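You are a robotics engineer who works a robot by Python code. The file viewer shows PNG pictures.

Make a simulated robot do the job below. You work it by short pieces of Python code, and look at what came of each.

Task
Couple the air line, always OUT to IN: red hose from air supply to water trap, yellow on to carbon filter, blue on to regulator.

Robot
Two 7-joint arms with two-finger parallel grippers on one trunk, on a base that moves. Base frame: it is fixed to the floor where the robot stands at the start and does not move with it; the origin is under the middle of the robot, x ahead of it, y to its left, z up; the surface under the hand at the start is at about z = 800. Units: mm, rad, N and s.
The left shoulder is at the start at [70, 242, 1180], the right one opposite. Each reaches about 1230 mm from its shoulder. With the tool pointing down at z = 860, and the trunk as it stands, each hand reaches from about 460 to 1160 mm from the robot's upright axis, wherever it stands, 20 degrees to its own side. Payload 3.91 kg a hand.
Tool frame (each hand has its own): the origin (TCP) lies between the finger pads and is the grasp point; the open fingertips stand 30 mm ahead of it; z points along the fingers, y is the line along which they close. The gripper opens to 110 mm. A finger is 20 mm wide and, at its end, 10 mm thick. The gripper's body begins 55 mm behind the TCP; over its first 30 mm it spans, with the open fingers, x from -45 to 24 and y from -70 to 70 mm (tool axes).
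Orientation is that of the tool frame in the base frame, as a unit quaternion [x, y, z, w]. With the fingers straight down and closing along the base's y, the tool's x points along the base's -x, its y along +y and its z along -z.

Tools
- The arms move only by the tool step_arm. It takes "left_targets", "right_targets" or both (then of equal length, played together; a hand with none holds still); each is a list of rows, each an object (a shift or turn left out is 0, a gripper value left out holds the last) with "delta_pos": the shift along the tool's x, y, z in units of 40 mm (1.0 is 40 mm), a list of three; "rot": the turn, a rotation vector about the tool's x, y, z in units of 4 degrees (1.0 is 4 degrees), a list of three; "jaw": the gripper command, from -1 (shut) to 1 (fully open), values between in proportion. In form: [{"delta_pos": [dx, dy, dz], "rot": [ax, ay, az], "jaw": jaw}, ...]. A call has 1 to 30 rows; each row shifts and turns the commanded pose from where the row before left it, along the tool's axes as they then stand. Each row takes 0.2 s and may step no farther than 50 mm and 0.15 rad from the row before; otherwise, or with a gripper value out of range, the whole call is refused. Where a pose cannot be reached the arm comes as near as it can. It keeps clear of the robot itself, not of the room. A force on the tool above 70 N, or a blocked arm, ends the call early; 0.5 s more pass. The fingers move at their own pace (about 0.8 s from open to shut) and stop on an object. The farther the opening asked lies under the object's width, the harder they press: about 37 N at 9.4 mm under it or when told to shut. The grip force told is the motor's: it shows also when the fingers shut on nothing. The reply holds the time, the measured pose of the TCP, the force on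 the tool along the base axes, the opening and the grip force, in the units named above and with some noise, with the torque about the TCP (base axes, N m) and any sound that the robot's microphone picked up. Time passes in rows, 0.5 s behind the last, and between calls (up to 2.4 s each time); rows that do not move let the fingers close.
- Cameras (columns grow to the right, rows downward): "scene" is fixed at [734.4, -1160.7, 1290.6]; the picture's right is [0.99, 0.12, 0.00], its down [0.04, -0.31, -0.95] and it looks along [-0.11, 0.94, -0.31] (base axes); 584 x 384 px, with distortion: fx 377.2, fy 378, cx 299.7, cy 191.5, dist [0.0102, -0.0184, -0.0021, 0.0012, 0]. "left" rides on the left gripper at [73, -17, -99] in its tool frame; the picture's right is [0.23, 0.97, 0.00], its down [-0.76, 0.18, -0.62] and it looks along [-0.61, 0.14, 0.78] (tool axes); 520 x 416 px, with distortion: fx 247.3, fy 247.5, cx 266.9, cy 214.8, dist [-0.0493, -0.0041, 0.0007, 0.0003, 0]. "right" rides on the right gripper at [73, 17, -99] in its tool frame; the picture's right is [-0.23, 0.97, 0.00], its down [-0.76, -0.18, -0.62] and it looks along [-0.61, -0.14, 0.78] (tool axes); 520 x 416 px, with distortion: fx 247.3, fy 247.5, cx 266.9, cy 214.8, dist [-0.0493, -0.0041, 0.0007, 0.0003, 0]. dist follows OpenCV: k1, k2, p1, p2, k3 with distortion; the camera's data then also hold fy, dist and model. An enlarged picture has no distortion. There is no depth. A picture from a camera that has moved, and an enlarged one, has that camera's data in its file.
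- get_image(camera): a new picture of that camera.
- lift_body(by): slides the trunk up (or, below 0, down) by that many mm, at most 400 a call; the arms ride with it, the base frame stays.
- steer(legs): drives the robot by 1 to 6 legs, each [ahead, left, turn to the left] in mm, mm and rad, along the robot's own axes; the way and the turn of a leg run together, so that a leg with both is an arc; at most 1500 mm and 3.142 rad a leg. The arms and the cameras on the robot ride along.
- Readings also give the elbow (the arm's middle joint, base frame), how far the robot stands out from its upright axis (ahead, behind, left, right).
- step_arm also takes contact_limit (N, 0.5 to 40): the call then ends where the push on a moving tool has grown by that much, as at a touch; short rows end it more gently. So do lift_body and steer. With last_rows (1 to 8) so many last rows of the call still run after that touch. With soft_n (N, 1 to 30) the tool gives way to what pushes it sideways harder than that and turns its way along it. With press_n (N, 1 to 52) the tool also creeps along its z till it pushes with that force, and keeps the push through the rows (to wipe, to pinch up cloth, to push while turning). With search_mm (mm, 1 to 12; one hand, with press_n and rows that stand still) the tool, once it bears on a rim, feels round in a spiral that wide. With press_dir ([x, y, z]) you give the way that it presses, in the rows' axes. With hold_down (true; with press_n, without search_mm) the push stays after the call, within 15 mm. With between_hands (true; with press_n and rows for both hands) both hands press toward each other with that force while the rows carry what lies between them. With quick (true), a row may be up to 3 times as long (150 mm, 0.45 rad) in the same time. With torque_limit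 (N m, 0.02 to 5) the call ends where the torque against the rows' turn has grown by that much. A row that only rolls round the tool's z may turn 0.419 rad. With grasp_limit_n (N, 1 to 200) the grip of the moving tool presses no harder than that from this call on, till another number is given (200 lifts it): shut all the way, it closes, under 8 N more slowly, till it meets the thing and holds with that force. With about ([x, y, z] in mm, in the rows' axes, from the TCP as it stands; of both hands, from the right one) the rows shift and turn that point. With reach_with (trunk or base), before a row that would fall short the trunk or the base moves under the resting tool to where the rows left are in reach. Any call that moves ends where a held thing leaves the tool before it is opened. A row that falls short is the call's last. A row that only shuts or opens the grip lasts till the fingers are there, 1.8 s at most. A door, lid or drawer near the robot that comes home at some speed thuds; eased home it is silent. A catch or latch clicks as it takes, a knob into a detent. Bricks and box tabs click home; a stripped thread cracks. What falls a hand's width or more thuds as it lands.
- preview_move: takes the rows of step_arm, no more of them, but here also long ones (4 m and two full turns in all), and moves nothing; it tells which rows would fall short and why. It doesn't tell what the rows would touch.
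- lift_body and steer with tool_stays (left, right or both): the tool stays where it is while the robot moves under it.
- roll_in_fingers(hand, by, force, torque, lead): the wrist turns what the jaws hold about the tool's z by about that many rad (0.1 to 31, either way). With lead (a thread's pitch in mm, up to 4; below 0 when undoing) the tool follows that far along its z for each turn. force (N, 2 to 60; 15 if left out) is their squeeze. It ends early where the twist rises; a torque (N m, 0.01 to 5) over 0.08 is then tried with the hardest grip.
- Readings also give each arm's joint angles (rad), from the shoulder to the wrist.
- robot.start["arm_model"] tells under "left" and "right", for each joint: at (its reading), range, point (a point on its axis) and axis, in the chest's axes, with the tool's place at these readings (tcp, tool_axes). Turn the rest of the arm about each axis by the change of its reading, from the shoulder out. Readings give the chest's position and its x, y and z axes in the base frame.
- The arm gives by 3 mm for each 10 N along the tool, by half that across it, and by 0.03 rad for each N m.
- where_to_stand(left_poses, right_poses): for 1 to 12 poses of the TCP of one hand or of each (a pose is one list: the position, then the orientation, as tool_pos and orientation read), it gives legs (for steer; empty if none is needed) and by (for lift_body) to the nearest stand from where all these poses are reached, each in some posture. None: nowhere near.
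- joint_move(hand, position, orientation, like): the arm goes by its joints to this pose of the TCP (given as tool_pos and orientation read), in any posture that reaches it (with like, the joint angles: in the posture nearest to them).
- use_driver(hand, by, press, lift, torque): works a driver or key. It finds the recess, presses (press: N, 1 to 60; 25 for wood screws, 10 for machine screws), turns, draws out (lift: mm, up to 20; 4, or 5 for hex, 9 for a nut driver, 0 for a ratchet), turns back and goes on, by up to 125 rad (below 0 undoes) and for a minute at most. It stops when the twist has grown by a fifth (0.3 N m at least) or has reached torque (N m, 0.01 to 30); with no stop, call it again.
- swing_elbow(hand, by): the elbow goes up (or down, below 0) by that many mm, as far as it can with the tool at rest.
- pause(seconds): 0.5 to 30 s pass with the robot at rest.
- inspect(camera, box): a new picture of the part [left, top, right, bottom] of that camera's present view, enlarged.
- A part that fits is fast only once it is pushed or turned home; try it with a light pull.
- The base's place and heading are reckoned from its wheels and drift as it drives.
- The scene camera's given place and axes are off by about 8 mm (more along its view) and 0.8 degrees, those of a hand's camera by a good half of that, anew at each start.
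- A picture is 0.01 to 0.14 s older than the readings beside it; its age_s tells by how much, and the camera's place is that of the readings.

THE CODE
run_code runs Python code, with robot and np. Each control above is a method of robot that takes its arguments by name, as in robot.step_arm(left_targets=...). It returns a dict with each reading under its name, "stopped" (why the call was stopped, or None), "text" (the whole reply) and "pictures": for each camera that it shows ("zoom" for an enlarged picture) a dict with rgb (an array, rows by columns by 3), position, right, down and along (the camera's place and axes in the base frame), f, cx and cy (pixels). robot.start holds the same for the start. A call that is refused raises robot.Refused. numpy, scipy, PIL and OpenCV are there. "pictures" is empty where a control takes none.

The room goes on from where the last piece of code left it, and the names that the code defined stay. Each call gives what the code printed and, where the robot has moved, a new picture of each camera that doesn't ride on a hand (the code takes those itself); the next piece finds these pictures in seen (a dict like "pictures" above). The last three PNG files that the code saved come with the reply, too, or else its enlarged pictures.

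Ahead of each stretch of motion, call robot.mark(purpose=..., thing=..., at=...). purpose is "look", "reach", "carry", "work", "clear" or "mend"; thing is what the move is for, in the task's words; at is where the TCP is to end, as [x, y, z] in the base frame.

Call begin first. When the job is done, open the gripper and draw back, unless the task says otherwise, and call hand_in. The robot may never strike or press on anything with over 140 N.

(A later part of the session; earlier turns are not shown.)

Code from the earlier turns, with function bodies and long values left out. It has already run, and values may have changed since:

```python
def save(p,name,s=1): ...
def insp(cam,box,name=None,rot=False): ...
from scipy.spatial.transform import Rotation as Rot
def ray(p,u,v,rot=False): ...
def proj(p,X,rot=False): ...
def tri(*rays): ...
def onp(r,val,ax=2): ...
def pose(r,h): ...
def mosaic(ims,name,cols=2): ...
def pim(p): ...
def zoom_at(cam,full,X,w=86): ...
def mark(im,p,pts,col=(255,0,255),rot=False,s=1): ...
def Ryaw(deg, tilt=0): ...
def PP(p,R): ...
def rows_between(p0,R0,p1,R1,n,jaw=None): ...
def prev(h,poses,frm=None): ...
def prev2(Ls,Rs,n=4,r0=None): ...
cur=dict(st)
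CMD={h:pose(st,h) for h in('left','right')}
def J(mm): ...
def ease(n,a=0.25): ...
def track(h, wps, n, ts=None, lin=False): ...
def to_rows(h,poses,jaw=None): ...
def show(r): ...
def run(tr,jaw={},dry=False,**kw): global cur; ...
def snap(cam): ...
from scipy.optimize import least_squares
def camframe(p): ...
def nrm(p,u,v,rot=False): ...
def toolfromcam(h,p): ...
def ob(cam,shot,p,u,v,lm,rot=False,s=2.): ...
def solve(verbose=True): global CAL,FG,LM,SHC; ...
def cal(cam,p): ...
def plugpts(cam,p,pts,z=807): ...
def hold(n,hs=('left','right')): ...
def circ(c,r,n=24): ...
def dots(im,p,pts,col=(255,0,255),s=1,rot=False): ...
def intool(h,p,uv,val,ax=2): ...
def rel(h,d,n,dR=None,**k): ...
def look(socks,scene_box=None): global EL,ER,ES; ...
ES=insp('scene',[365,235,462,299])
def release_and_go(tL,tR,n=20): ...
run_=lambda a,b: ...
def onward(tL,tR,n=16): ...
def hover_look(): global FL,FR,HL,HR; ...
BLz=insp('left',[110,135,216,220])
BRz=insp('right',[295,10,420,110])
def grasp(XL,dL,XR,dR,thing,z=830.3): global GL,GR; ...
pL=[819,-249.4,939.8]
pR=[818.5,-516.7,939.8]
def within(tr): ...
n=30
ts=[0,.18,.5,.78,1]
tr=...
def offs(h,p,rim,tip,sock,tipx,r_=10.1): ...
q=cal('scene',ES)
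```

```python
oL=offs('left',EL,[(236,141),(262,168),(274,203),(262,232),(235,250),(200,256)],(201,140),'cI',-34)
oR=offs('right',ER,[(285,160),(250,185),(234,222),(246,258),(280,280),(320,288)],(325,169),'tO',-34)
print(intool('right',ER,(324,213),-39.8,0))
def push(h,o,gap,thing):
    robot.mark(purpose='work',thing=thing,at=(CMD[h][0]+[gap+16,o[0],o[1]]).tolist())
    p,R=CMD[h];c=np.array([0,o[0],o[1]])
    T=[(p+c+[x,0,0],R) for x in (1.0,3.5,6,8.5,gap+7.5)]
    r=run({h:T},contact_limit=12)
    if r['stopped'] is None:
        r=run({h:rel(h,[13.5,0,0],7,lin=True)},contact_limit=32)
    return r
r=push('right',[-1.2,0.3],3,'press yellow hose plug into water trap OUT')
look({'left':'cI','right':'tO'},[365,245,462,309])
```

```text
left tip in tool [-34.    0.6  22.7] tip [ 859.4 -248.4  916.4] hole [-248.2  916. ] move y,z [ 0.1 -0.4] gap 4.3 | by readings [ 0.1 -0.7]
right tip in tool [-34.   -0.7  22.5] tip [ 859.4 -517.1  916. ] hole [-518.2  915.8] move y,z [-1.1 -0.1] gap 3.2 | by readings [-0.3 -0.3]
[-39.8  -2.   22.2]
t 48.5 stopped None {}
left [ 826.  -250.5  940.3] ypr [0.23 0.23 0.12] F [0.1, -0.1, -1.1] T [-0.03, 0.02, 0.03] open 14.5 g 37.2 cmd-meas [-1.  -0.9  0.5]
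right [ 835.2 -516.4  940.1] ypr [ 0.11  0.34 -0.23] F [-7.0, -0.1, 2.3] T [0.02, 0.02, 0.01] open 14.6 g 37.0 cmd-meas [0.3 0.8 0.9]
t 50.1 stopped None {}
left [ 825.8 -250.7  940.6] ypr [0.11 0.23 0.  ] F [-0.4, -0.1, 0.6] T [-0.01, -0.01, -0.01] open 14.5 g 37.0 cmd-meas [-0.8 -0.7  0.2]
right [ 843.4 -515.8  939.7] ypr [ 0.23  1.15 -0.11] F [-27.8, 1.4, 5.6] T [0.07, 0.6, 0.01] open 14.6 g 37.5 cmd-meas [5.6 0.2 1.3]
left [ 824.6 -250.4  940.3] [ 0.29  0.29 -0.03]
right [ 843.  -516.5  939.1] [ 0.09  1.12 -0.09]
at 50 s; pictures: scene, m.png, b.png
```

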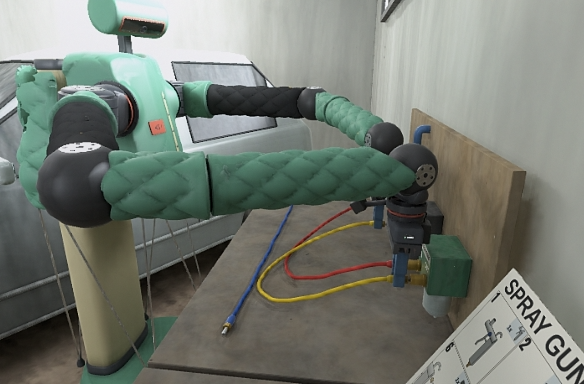

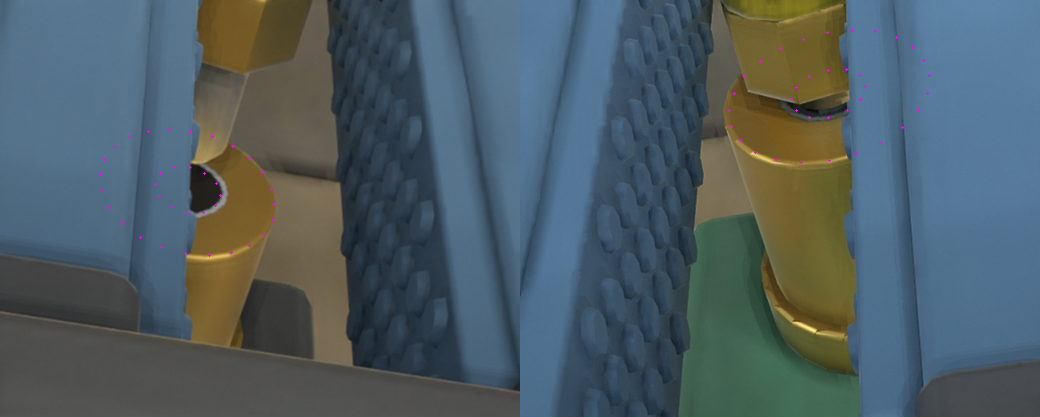

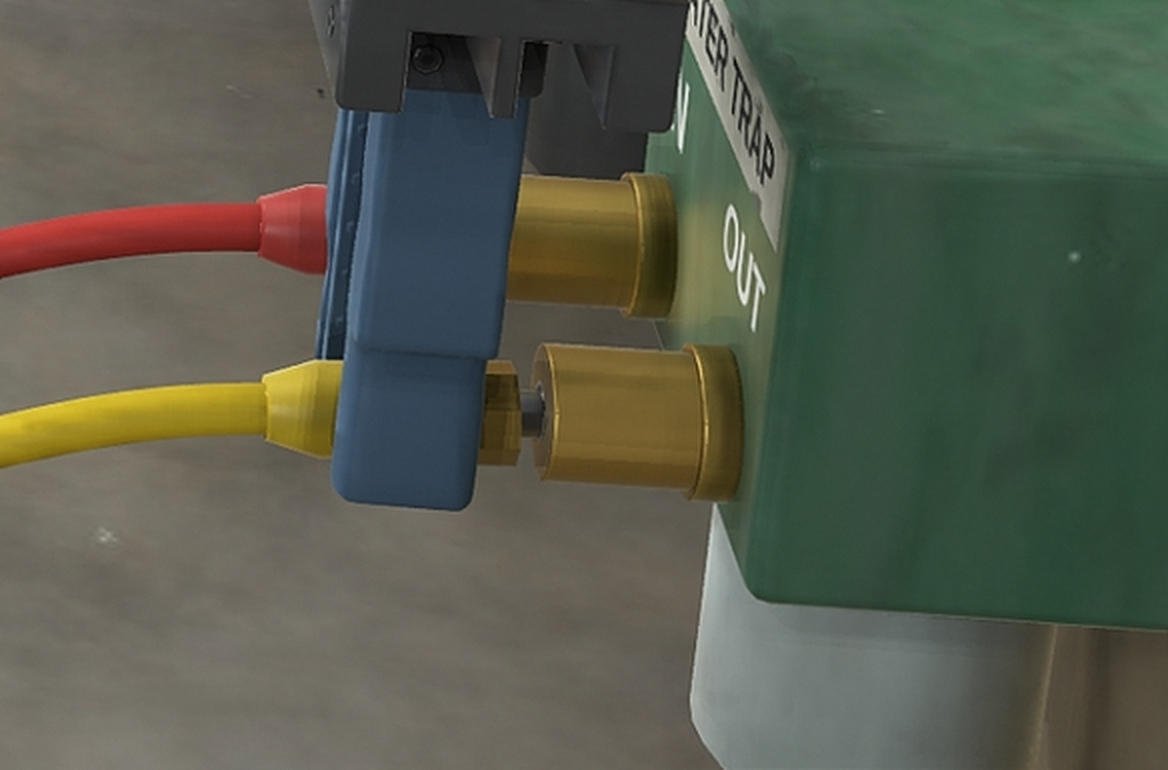

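```python
r=run({'right':rel('right',[3.5,0,0],3,lin=True)},contact_limit=15)
look({'left':'cI','right':'tO'},[365,245,462,309])
```

```text
t 51.0 stopped None {'heard': 'snap'}
left [ 826.3 -250.6  940.5] ypr [0.23 0.23 0.12] F [0.3, -0.3, -0.5] T [-0.02, -0.02, -0.01] open 14.5 g 37.1 cmd-meas [-1.3 -0.8  0.3]
right [ 848.  -516.1  938.7] ypr [ 0.11  1.38 -0.11] F [-27.7, 0.6, 5.2] T [0.03, 0.59, -0.01] open 14.6 g 37.0 cmd-meas [4.5 0.5 2.3]
left [ 825.  -250.3  940.1] [ 0.32  0.28 -0.02]
right [ 847.  -516.   939.4] [ 0.14  1.36 -0.12]
at 51 s; pictures: scene, m.png, b.png
```

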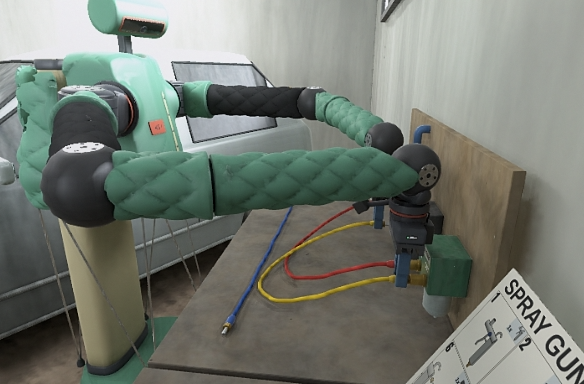

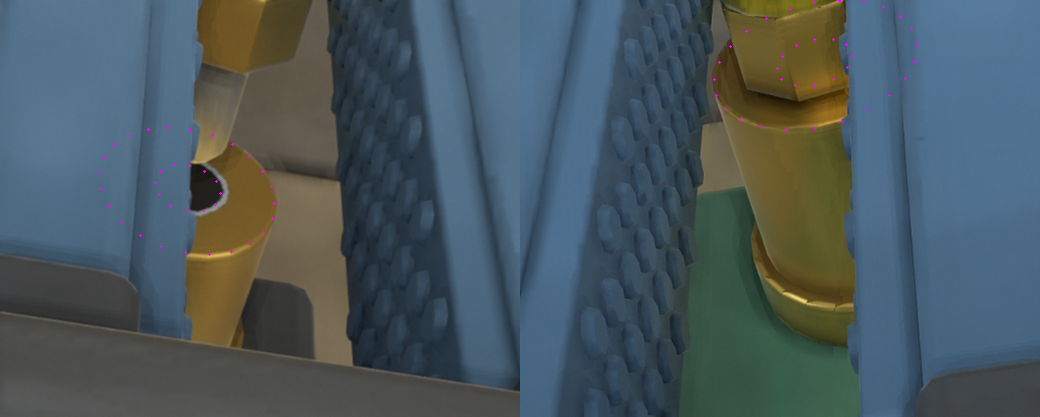

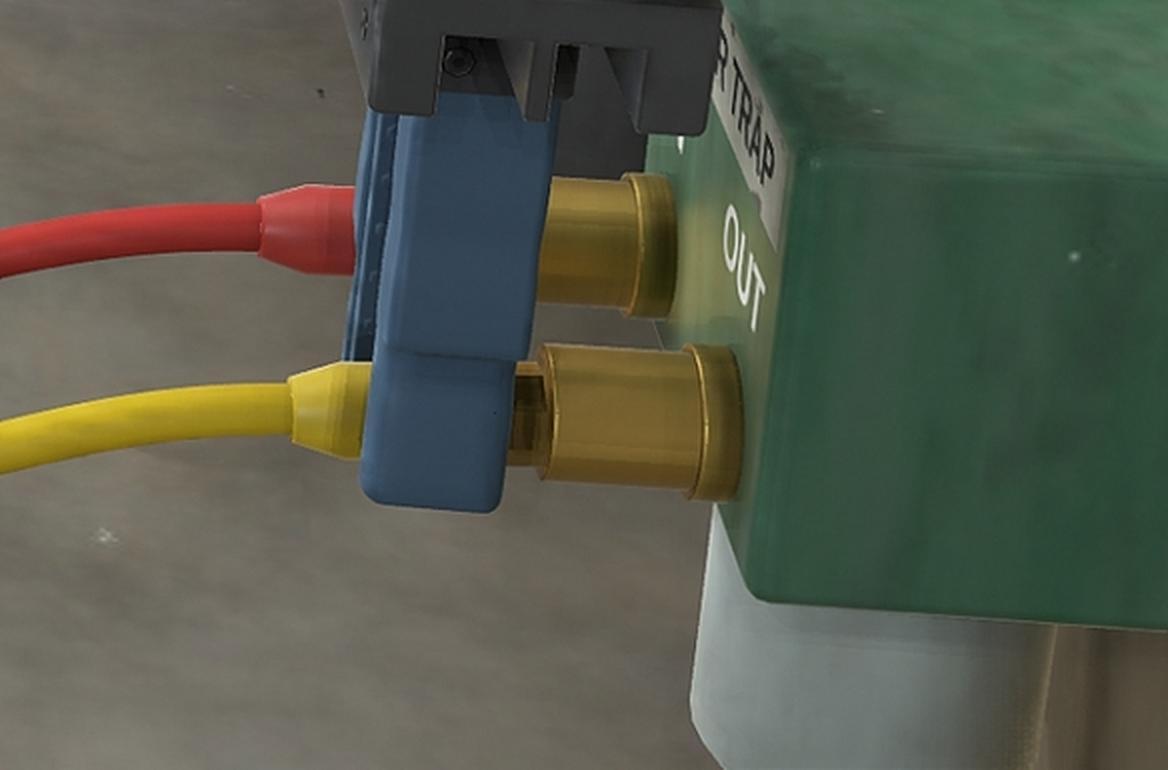

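```python
oL=offs('left',EL,[(236,143),(263,170),(276,203),(264,232),(237,250),(200,256)],(201,140),'cI',-34)
def push(h,o,gap,thing):
    robot.mark(purpose='work',thing=thing,at=(CMD[h][0]+[gap+17,o[0],o[1]]).tolist())
    p,R=CMD[h];c=np.array([0,o[0],o[1]])
    T=[(p+c+[x,0,0],R) for x in np.r_[1.5,np.linspace(gap,gap+7.5,4)]]
    r=run({h:T},contact_limit=12)
    if r['stopped'] is None:
        r=run({h:rel(h,[16.5,0,0],8,lin=True)},contact_limit=35)
    return r
r=push('left',[0.3,-0.4],4.3,'press yellow hose plug into carbon filter IN')
look({'left':'cI','right':'tO'})
```

```text
left tip in tool [-34.    0.6  22.7] tip [ 858.9 -249.5  917.3] hole [-249.3  916.8] move y,z [ 0.2 -0.5] gap 4.6 | by readings [ 0.5 -1.3]
t 52.5 stopped None {}
left [ 835.8 -249.5  940.5] ypr [-0.    0.46 -0.11] F [-2.5, -2.9, -0.2] T [-0.09, 0.07, -0.1] open 14.5 g 36.5 cmd-meas [ 1.  -1.6 -0.1]
right [ 848.1 -516.1  938.7] ypr [ 0.11  1.38 -0.11] F [-25.4, 2.1, 4.6] T [0.02, 0.55, 0.01] open 14.6 g 37.3 cmd-meas [4.4 0.5 2.3]
t 54.5 stopped None {'heard': 'snap'}
left [ 849.  -251.1  939.9] ypr [-0.23  1.15  0.23] F [-20.1, -0.3, 1.9] T [-0.01, 0.41, 0.01] open 14.5 g 36.5 cmd-meas [4.3 0.  0.5]
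right [ 848.1 -516.1  938.8] ypr [ 0.11  1.26 -0.11] F [-24.6, 1.0, 5.7] T [0.0, 0.54, 0.01] open 14.6 g 37.2 cmd-meas [4.4 0.5 2.2]
left [ 848.7 -249.3  939.6] [-0.11  1.04  0.15]
right [ 847.  -515.9  939.5] [ 0.08  1.31 -0.17]
at 55 s; pictures: scene, m.png
```

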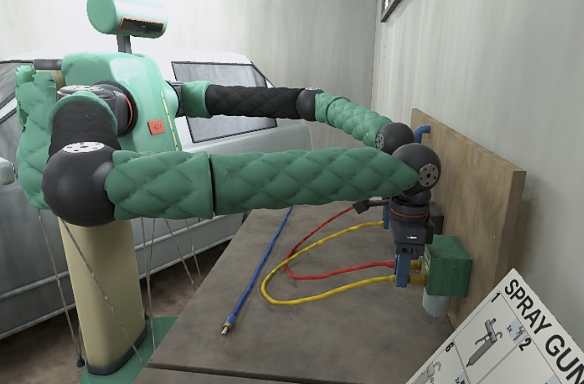

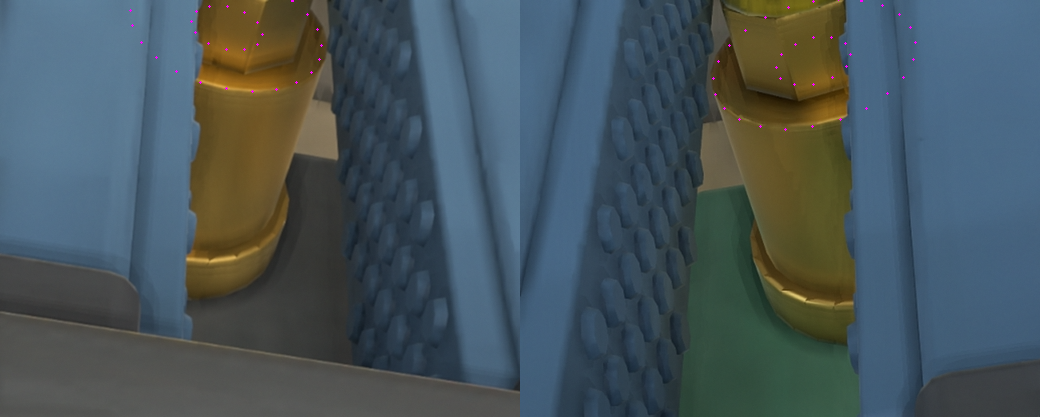

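```python
robot.mark(purpose='work',thing='light pull on both yellow hose plugs',at=[847,-516,939])
r=run({'left':rel('left',[-8,0,0],3),'right':rel('right',[-9,0,0.3],3)})
look({'left':'cI','right':'tO'},[365,245,462,309])
XL,dL=plugpts('left',BLz,[(220,307),(220,251),(217,206),(215.5,96.5)])
XR,dR=plugpts('right',BRz,[(213,391),(213,301),(211.5,243),(210,87)])
```

```text
t 55.5 stopped None {}
left [ 848.6 -250.8  939.5] ypr [-0.23 -0.   -0.11] F [4.3, -7.3, 3.0] T [-0.17, -0.05, -0.18] open 14.5 g 37.6 cmd-meas [-3.3 -0.3  0.9]
right [ 847.7 -516.   938.5] ypr [ 0.11 -0.11 -0.23] F [4.8, -1.2, 4.4] T [-0.02, -0.04, -0.03] open 14.6 g 36.9 cmd-meas [-4.2  0.4  2.8]
left [ 848.  -248.7  938.9] [-0.19  0.08 -0.13]
right [ 845.7 -516.3  939.3] [ 0.01 -0.03 -0.24]
left [[549.8, 253.6, 807.0], [549.1, 240.5, 807.0], [549.0, 230.7, 807.0], [547.9, 208.9, 807.0]] heading 87.6 s [  0.  -13.1 -22.9 -44.7]
right [[517.0, -574.9, 807.0], [517.8, -559.8, 807.0], [518.0, -550.8, 807.0], [518.9, -529.6, 807.0]] heading -92.3 s [  0.  -15.1 -24.1 -45.3]
at 56 s; pictures: scene, m.png, b.png
```

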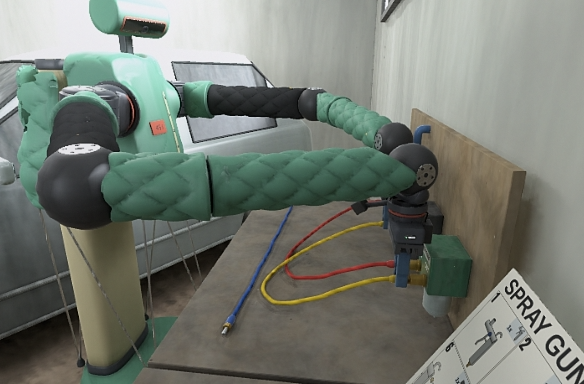

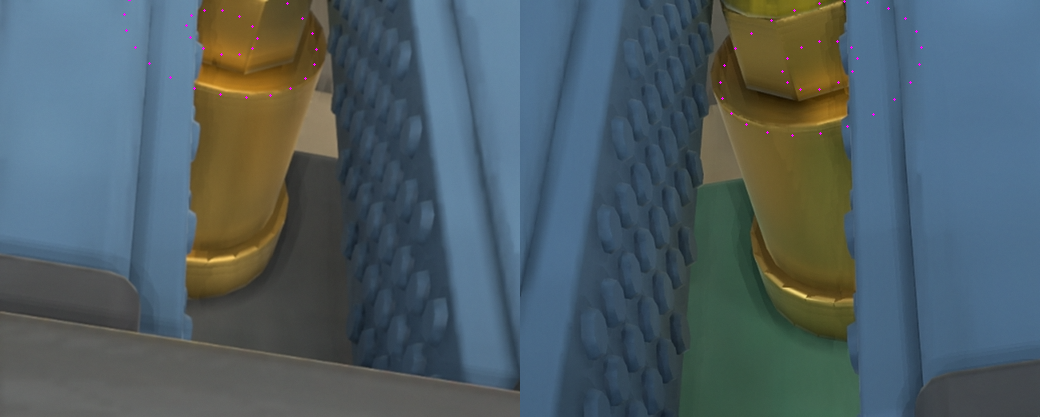

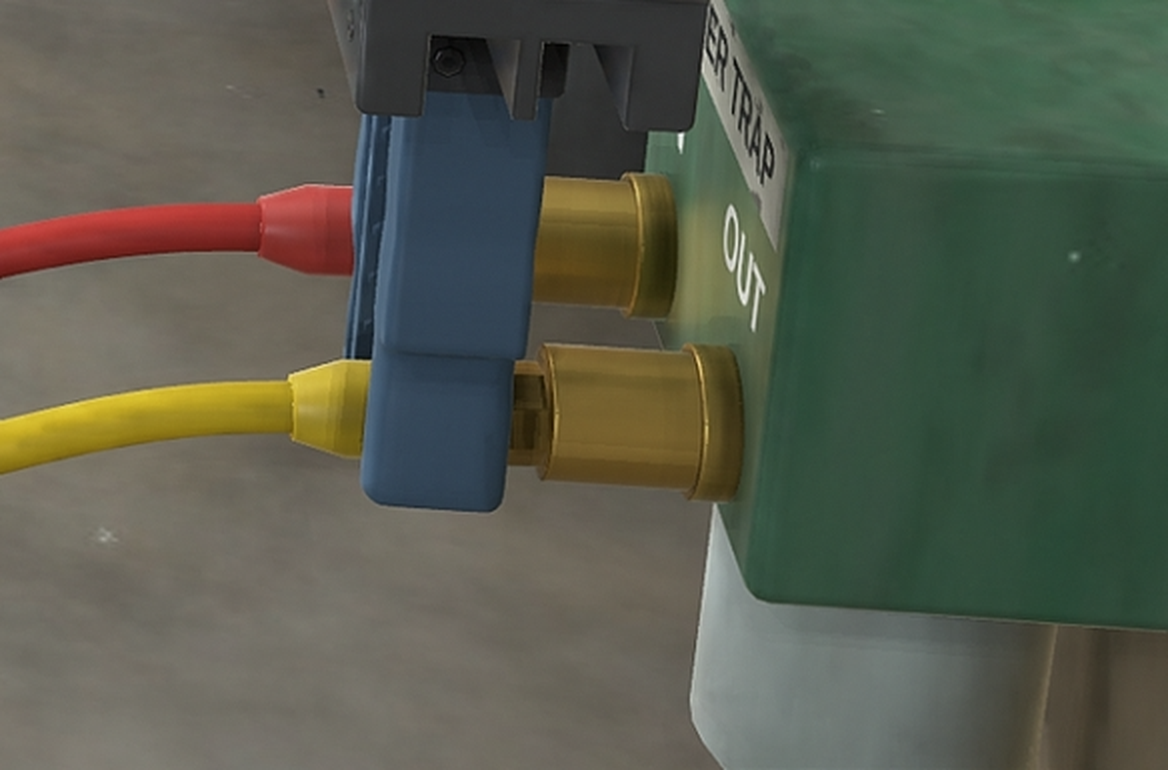

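```python
def let_go(thing,d=(-12,0,48),n=4):
    tr={}
    for h in('left','right'):
        p,R=CMD[h];q=p+[2,0,0]
        tr[h]=[(q,R),(q,R)]+[(q+np.array(d)*s,R) for s in np.linspace(0,1,n+1)[1:]**1.5]
    robot.mark(purpose='clear',thing=thing,at=tr['left'][-1][0].tolist())
    return run(tr,{'left':J(40),'right':J(40)})
r=let_go('let go of the yellow hose plugs')
tr=onward(([548.3,221.5,895],Ryaw(87.6)),([518.5,-541,895],Ryaw(-92.3)))
run(tr,dry=True)
if within(tr) and r['stopped'] is None:
    robot.mark(purpose='reach',thing='both plugs of the blue hose',at=[548.3,221.5,830])
    r=run(tr);hover_look()
```

```text
t 57.2 stopped None {}
left [ 837.3 -248.2  987.5] ypr [ 0.11  0.11 -0.11] F [-0.7, 1.2, -0.1] T [-0.03, 0.04, 0.03] open 40.6 g 0.1 cmd-meas [-2.  -2.9  0.9]
right [ 833.6 -518.5  986.5] ypr [ 0.11 -0.11 -0.11] F [-0.2, 0.5, -0.7] T [-0.01, -0.02, -0.02] open 40.3 g 0.1 cmd-meas [-0.1  2.9  2.8]
left_targets 16 47.46146554710373 0.12161897486119239
right_targets 16 30.926432352124973 0.12826784820212314
every row is in reach
t 60.9 stopped None {}
left [548.  222.1 893.9] ypr [8.773e+01 8.000e-02 8.000e-02] F [-0.1, 0.6, -0.2] T [0.01, 0.0, 0.0] open 40.6 g 0.0 cmd-meas [ 0.3 -0.6  1.1]
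right [ 520.2 -542.9  893.6] ypr [-92.27   0.     0.  ] F [0.1, -0.2, -0.5] T [0.0, 0.0, -0.01] open 40.3 g 0.1 cmd-meas [-1.7  1.9  1.4]
left [548.1 222.9 891. ] [87.81  0.15  0.1 ]
right [ 518.9 -541.8  893.6] [-9.245e+01  9.000e-02  3.000e-02]
at 61 s; pictures: scene, m.png
```

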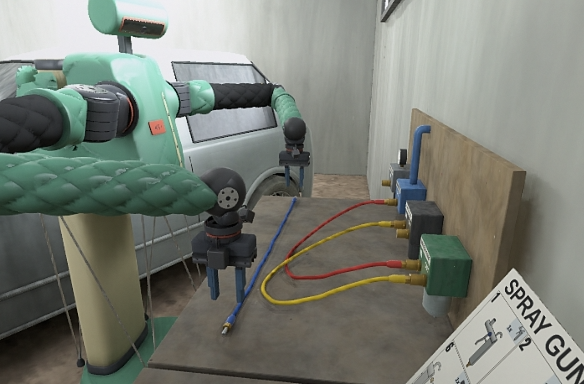

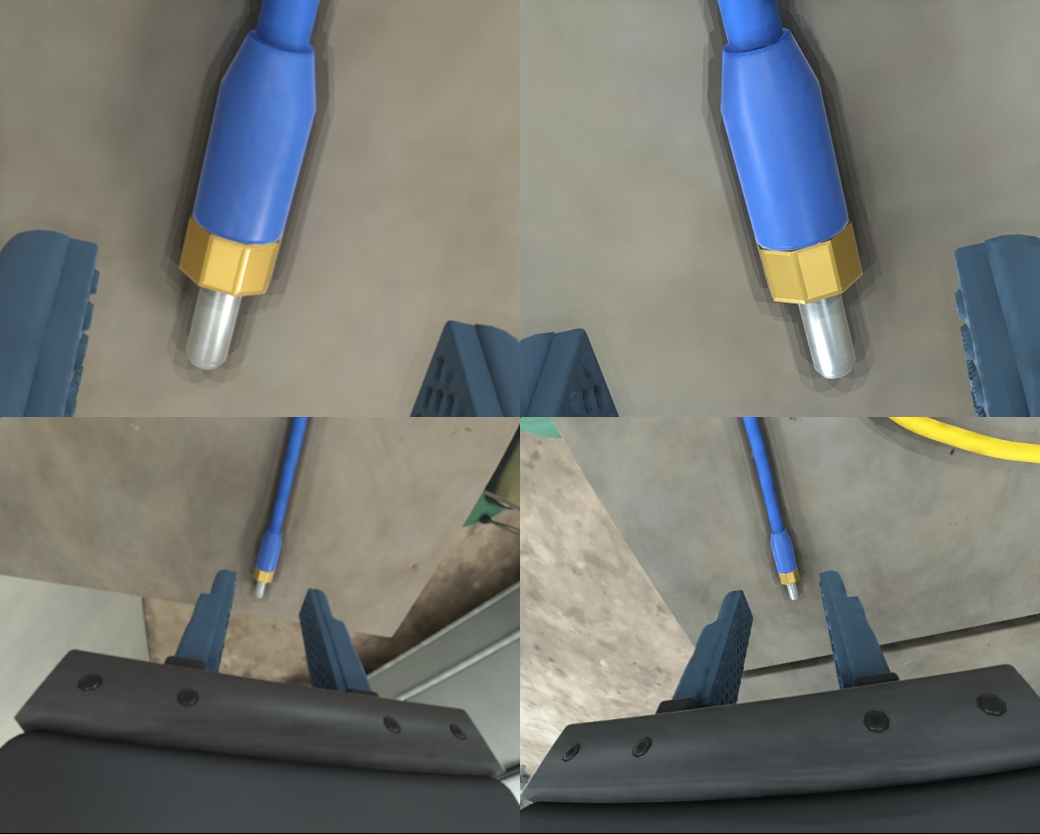

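```python
XL,dL=plugpts('left',HL,[(208,351),(223,280),(235.5,229),(268.5,97.5),(283,41)])
XR,dR=plugpts('right',HR,[(312,359),(298.5,287),(285,236),(249.5,96.5),(236,41)])
grasp(XL,dL,XR,dR,'both plugs of the blue hose',z=830.5)
mosaic([pim(x) for x in (GL,GR)],'m.png')
```

```text
left [[549.5, 254.3, 807.0], [549.5, 240.5, 807.0], [549.1, 231.3, 807.0], [548.2, 209.7, 807.0], [547.8, 201.3, 807.0]] heading 88.0 s [  0.  -13.8 -23.  -44.6 -53. ]
right [[516.7, -574.6, 807.0], [518.0, -561.1, 807.0], [518.2, -552.0, 807.0], [519.0, -529.6, 807.0], [519.4, -521.6, 807.0]] heading -92.6 s [  0.  -13.5 -22.6 -45.1 -53.1]
left [548.84316598 221.51135684 830.5       ]
right [ 518.8737188 -542.1200997  830.5      ]
t 62.7 stopped None {}
left [548.5 223.5 833.1] ypr [ 8.789e+01 -7.000e-02  4.100e-01] F [0.5, -0.2, -0.1] T [0.0, -0.02, -0.02] open 32.5 g 0.1 cmd-meas [ 0.3 -2.  -2.6]
right [ 518.3 -542.2  829.9] ypr [-92.75  -0.25  -0.24] F [0.5, 0.6, -0.7] T [-0.02, -0.02, 0.01] open 32.7 g 0.0 cmd-meas [0.6 0.1 0.6]
t 64.2 stopped None {}
left [549.3 222.  833.8] ypr [87.89 -0.25 -0.24] F [0.2, 0.1, 0.1] T [-0.01, -0.02, 0.01] open 14.4 g 37.0 cmd-meas [-0.5 -0.5 -3.3]
right [ 518.4 -542.1  829.8] ypr [-92.75  -0.17  -0.16] F [1.3, -0.9, 2.4] T [0.03, -0.07, -0.03] open 14.3 g 36.8 cmd-meas [ 0.5 -0.   0.7]
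left [548.  221.7 830.7] tip in tool [-32.4   0.5  25.3]
right [ 518.  -542.3  829.6] tip in tool [-32.4   0.1  22.8]
at 64 s; pictures: scene, m.png
```

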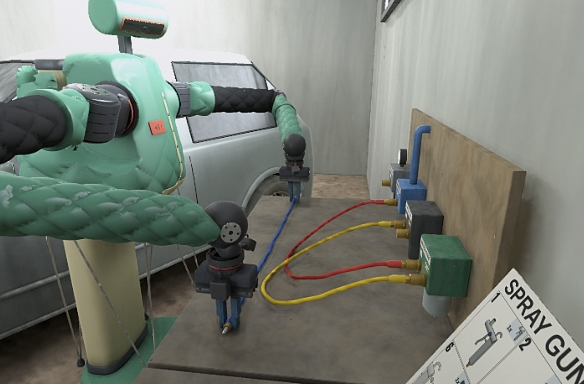

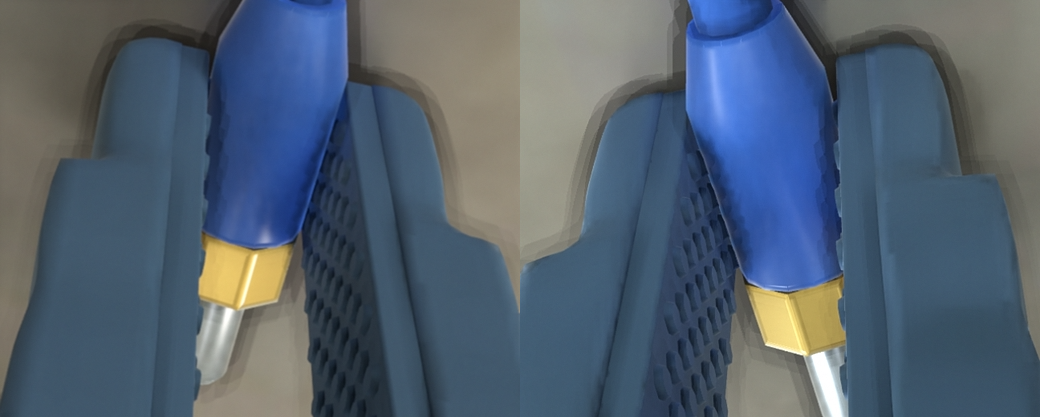

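```python
for h,p in(('left',GL),('right',GR)):
    t=toolfromcam(h,p);CMD[h]=((t[0]+pose(cur,h)[0])/2,t[1])
pL=[820,122.3,941.6];pR=[820,-304.7,939.3]
n=26;ts=[0,.2,.52,.78,1]
tr={'left':track('left',[([552,200,945],Ryaw(79)),([650,140,1085],Ryaw(42)),([785,124,1065],Ryaw(6)),(pL,Ryaw(0))],n,ts=ts),
    'right':track('right',[([523,-495,945],Ryaw(-82)),([640,-365,1085],Ryaw(-43)),([785,-310,1065],Ryaw(-6)),(pR,Ryaw(0))],n,ts=ts)}
run(tr,dry=True)
print([round(np.linalg.norm(a[0]-b[0])) for a,b in zip(tr['left'],tr['right'])])
if within(tr):
    robot.mark(purpose='carry',thing='blue hose to carbon filter OUT and regulator IN',at=pR)
    r=run(tr)
    print(r['right_joint angles'],r['left_joint angles'])
    look({'left':'rI','right':'cO'},[350,200,447,264])
```

```text
left_targets 26 33.434098182767904 0.14391095087801645
right_targets 26 40.13724393343301 0.14804515653527078
every row is in reach
[762, 757, 751, 741, 729, 713, 692, 667, 636, 602, 569, 538, 513, 494, 477, 461, 447, 438, 433, 431, 429, 428, 427, 427, 427, 427]
t 70.0 stopped None {}
left [818.5 122.6 942. ] ypr [ 0.11 -0.11 -0.  ] F [-0.2, -1.0, -0.6] T [0.0, -0.02, 0.03] open 14.4 g 37.0 cmd-meas [ 1.5 -0.3 -0.4]
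right [ 818.  -302.3  941.4] ypr [-0.23  0.11  0.11] F [0.5, -0.1, -0.7] T [0.01, 0.0, 0.02] open 14.3 g 37.3 cmd-meas [ 2.  -2.4 -2.1]
[1.422, 0.887, -1.438, 1.707, -1.667, 1.592, -2.327] [1.593, 0.641, -1.674, 1.689, -1.573, 1.475, -2.091]
left [817.6 123.6 940.3] [ 0.28 -0.01 -0.01]
right [ 817.  -302.2  939.7] [-0.29  0.11  0.22]
at 70 s; pictures: scene, m.png, b.png
```

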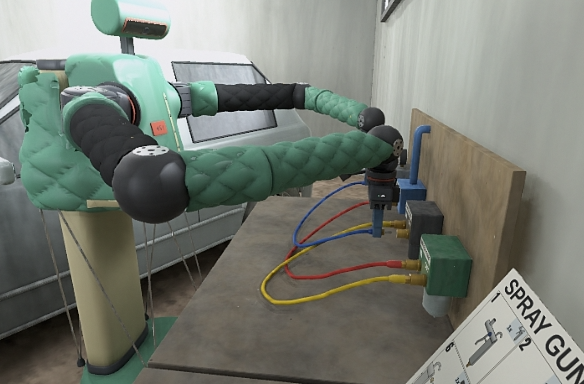

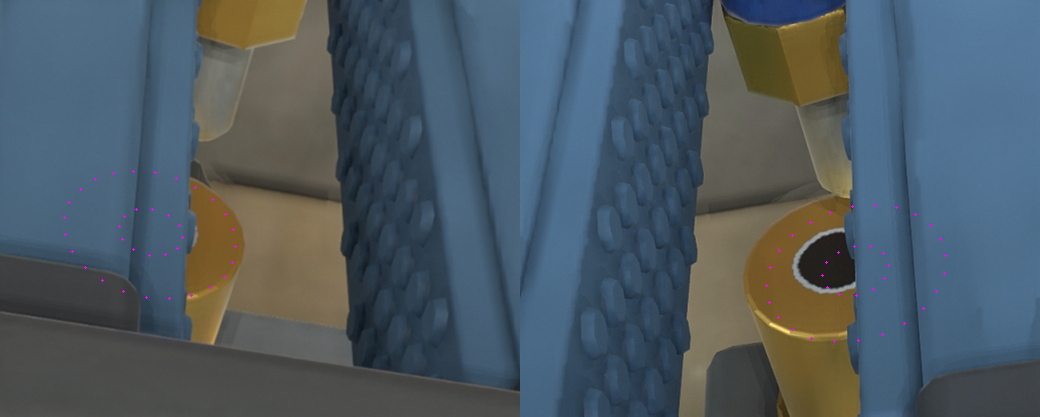

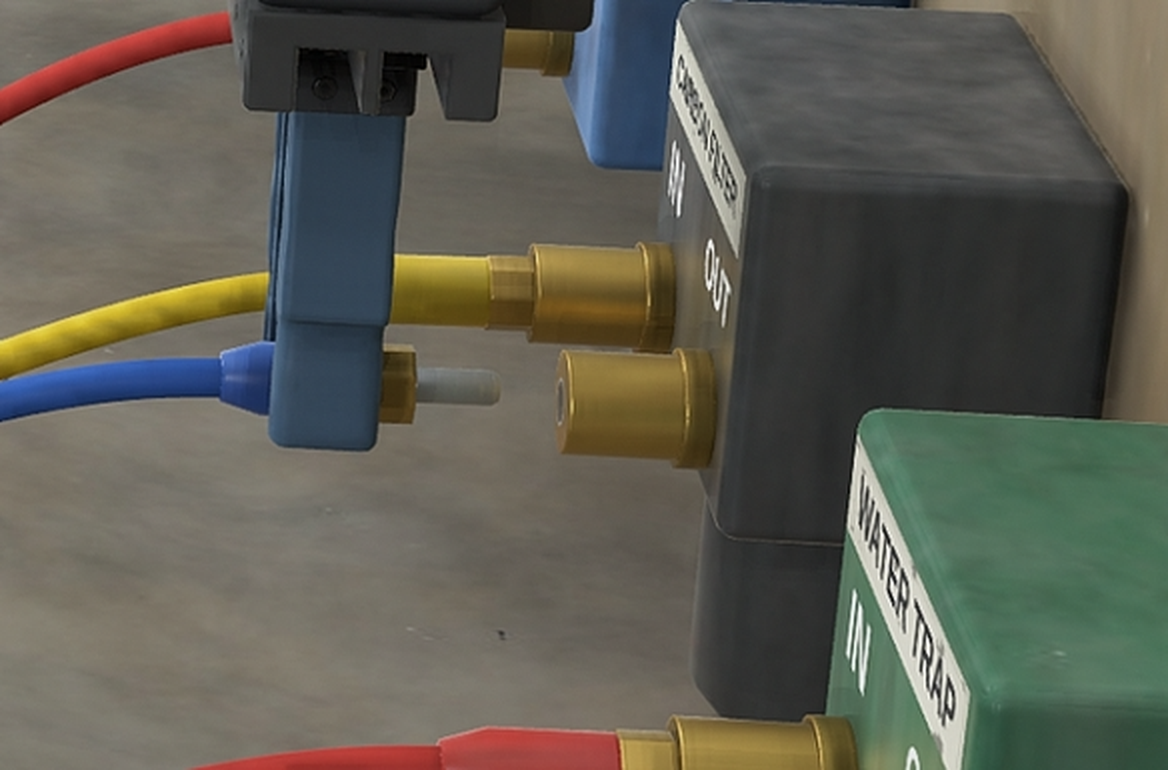

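```python
oL=offs('left',EL,[(195,180),(227,204),(244,243),(236,272),(213,292),(190,299)],(208,119),'rI',-34)
oR=offs('right',ER,[(305,198),(258,218),(224,275),(236,310),(270,332),(320,338)],(327,172),'cO',-34)
q=cal('scene',ES);print(onp(ray(q,250,193.5),-302.8,1),onp(ray(q,280,201),-306.5,1))
```

```text
left tip in tool [-34.    1.3  26.4] tip [851.6 125.1 913.9] hole [123.  916.5] move y,z [-2.1  2.6] gap 12.8 | by readings [-2.5  1.6]
right tip in tool [-34.   -0.5  22. ] tip [ 851.  -302.8  917.6] hole [-307.7  915. ] move y,z [-4.9 -2.6] gap 12.3 | by readings [-2.4 -2.3]
[ 854.  -302.8  917.8] [ 865.4 -306.5  916.9]
at 70 s; pictures: none, as the robot has not moved
```

```python
Hh=tri(ray(cal('right',ER),315,261),ray(cal('scene',ES),280,201));Tt=tri(ray(cal('right',ER),327,172),ray(cal('scene',ES),243,193.2))
print(Hh,Tt,Hh[0]-Tt[0])
d=Hh[0]-Tt[0]
robot.mark(purpose='carry',thing='blue hose plugs to the mouths of carbon filter OUT and regulator IN',at=[826,-306,939])
r=run({'left':rel('left',[9,-2.0,2.0],2),'right':rel('right',[8,float(np.clip(d[1],-4.8,-3.5)),float(np.clip(d[2],-2,-0.7))],2,Rot.from_euler('z',0.2,degrees=True))})
look({'left':'rI','right':'cO'},[350,200,447,264])
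```

```text
(array([ 865. , -306.9,  916.7]), [0.5, 0.5]) (array([ 851.2, -302.7,  917.7]), [0.2, 0.2]) [13.8 -4.2 -1. ]
t 70.9 stopped None {}
left [830.8 121.6 942.9] ypr [ 0.11 -0.11 -0.  ] F [0.2, 0.1, -0.4] T [0.0, -0.02, 0.0] open 14.4 g 36.8 cmd-meas [-1.8 -1.3  0.7]
right [ 828.5 -306.   939. ] ypr [ 0.34  0.23 -0.34] F [0.0, 0.2, -1.0] T [0.02, 0.0, -0.03] open 14.3 g 37.0 cmd-meas [-0.5 -2.9 -0.7]
left [829.4 122.3 943. ] [ 0.19 -0.04  0.03]
right [ 825.7 -306.1  938. ] [ 0.18  0.13 -0.15]
at 71 s; pictures: scene, m.png, b.png
```

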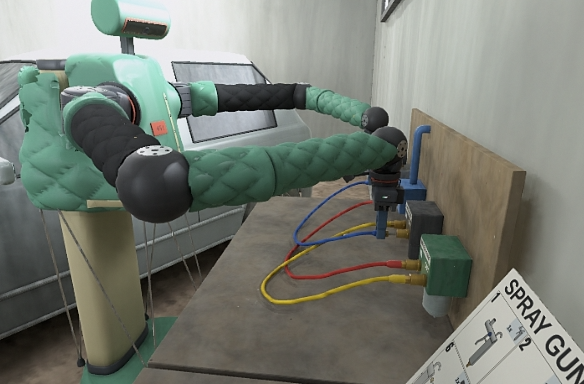

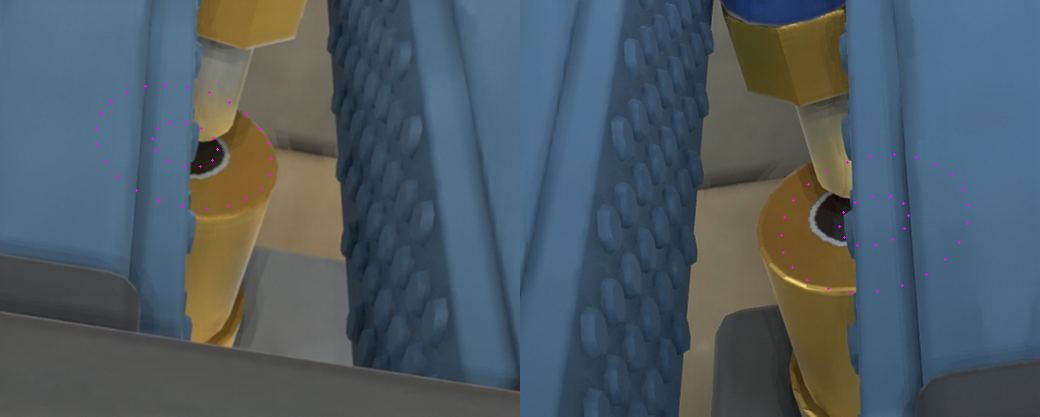

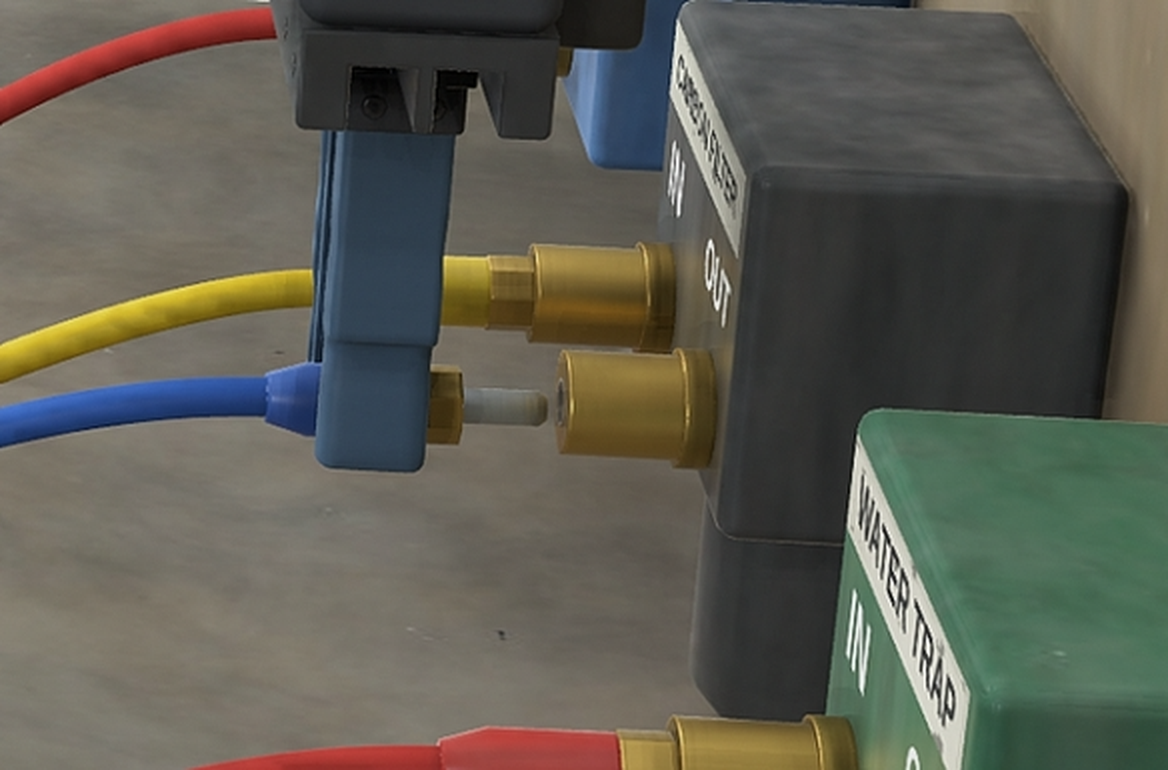

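```python
Hh=tri(ray(cal('right',ER),328,217),ray(cal('scene',ES),280,201));Tt=tri(ray(cal('right',ER),327,172),ray(cal('scene',ES),266.5,203.7))
d=Hh[0]-Tt[0];print(Hh,Tt,d)
if np.abs(d[1:]).max()<2.5:
    r=push('right',d[1:],3,'press blue hose plug into carbon filter OUT')
look({'left':'rI','right':'cO'},[350,200,447,264])
```

```text
(array([ 865.1, -307.5,  917.2]), [0.2, 0.2]) (array([ 860.2, -306.7,  915.4]), [0.1, 0.1]) [ 4.9 -0.8  1.8]
t 72.3 stopped None {}
left [830.3 121.3 943.3] ypr [ 0.11 -0.11  0.11] F [-0.5, 1.0, 1.0] T [-0.01, 0.0, 0.01] open 14.4 g 36.9 cmd-meas [-1.3 -1.   0.3]
right [ 835.5 -307.5  940. ] ypr [ 0.57  0.46 -0.34] F [-5.9, 0.9, -0.7] T [0.05, 0.15, 0.09] open 14.3 g 37.6 cmd-meas [ 3.  -2.2  0.1]
t 74.2 stopped None {'heard': 'snap'}
left [829.  122.  943.8] ypr [ 0.11 -0.11 -0.  ] F [0.2, 0.3, -0.8] T [0.02, -0.01, -0.01] open 14.4 g 37.2 cmd-meas [ 0.  -1.7 -0.2]
right [ 848.6 -304.7  940. ] ypr [ 0.57  1.38 -0.22] F [-26.9, 2.8, 0.4] T [0.02, 0.55, 0.02] open 14.3 g 37.2 cmd-meas [ 6.4 -5.   0.1]
left [829.3 123.3 942.1] [ 0.18 -0.13  0.03]
right [ 847.6 -306.3  940.2] [ 0.39  1.38 -0.23]
at 74 s; pictures: scene, m.png, b.png
```

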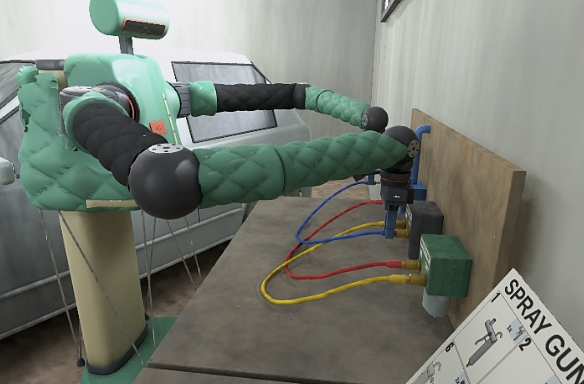

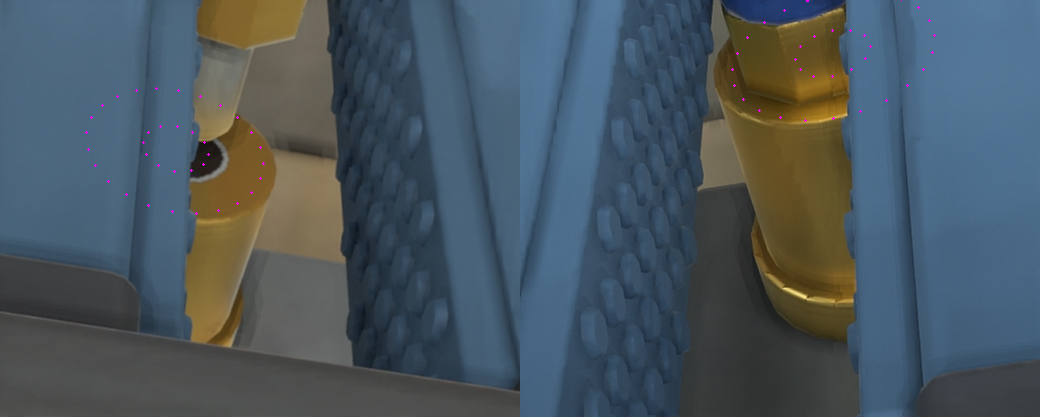

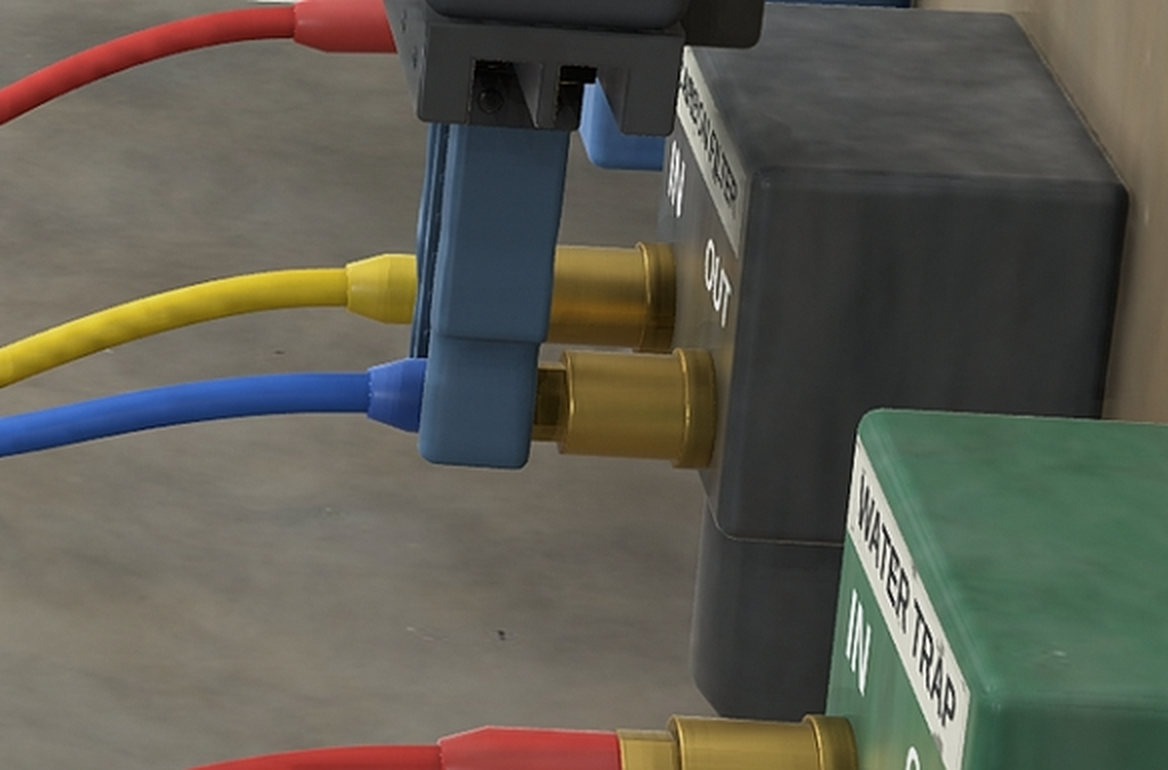

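```python
oL=offs('left',EL,[(238,113),(264,136),(276,168),(265,196),(238,214),(200,219)],(208,119),'rI',-33.5)
if np.abs(oL).max()<2.5:
    r=push('left',[oL[0],oL[1]*0.6],2.5,'press blue hose plug into regulator IN')
look({'left':'rI','right':'cO'})
```

```text
left tip in tool [-33.5   1.3  25.8] tip [862.8 124.7 916.3] hole [123.5 916.6] move y,z [-1.2  0.3] gap 2.1 | by readings [-2.  -0.8]
t 75.6 stopped None {}
left [838.3 120.5 942.1] ypr [ 0.46 -0.    0.11] F [-4.5, 3.5, 0.7] T [0.08, 0.09, 0.09] open 14.4 g 36.3 cmd-meas [ 0.7 -1.4  1.7]
right [ 848.7 -304.5  940. ] ypr [ 0.45  1.49 -0.34] F [-28.4, 1.0, 2.6] T [0.04, 0.59, -0.03] open 14.3 g 37.2 cmd-meas [ 6.3 -5.2  0.1]
t 77.6 stopped None {'heard': 'snap'}
left [851.  121.1 943.7] ypr [0.46 1.03 0.35] F [-22.8, 5.8, 2.6] T [0.15, 0.48, 0.1] open 14.4 g 36.8 cmd-meas [ 4.5 -2.   0.1]
right [ 848.7 -304.5  940. ] ypr [ 0.45  1.49 -0.34] F [-26.3, 0.5, 1.4] T [0.05, 0.57, -0.03] open 14.3 g 36.8 cmd-meas [ 6.3 -5.2  0.1]
left [851.8 121.3 942.4] [0.42 1.03 0.37]
right [ 846.2 -306.1  939.6] [ 0.32  1.44 -0.36]
at 78 s; pictures: scene, m.png
```

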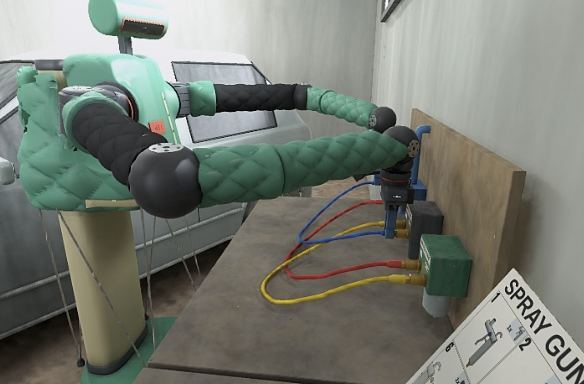

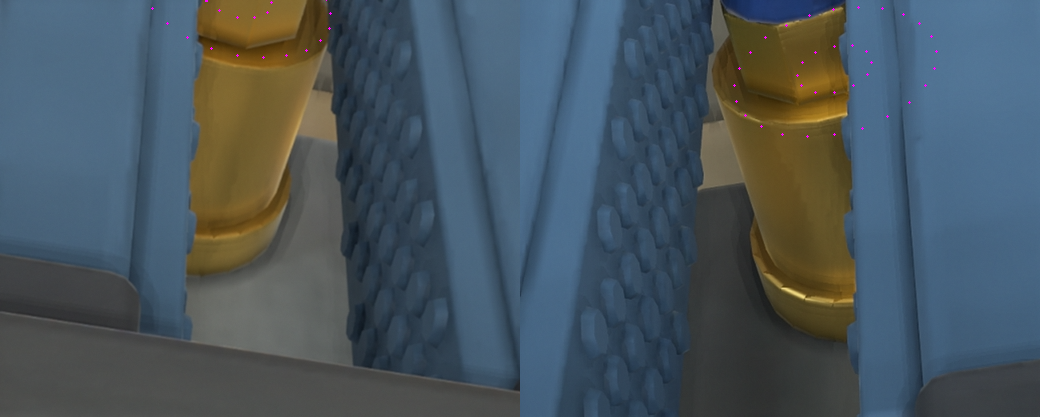

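```python
robot.mark(purpose='work',thing='light pull on both blue hose plugs',at=[848,-305,940])
r=run({'left':rel('left',[-9.5,0.5,0],3),'right':rel('right',[-10.5,0,0],3)})
look({'left':'rI','right':'cO'},[350,200,447,264])
```

```text
t 78.4 stopped None {}
left [851.1 121.1 942.9] ypr [ 0.11 -0.23 -0.11] F [7.8, -0.7, 2.8] T [-0.01, -0.19, -0.04] open 14.4 g 37.5 cmd-meas [-5.1 -1.5  0.9]
right [ 848.3 -304.5  939.6] ypr [ 0.34  0.12 -0.23] F [3.7, 2.9, 2.6] T [0.04, -0.06, 0.02] open 14.3 g 36.9 cmd-meas [-3.8 -5.2  0.5]
left [851.2 122.3 941.7] [ 0.2  -0.17 -0.02]
right [ 846.8 -307.1  939.4] [ 0.25  0.26 -0.1 ]
at 78 s; pictures: scene, m.png, b.png
```

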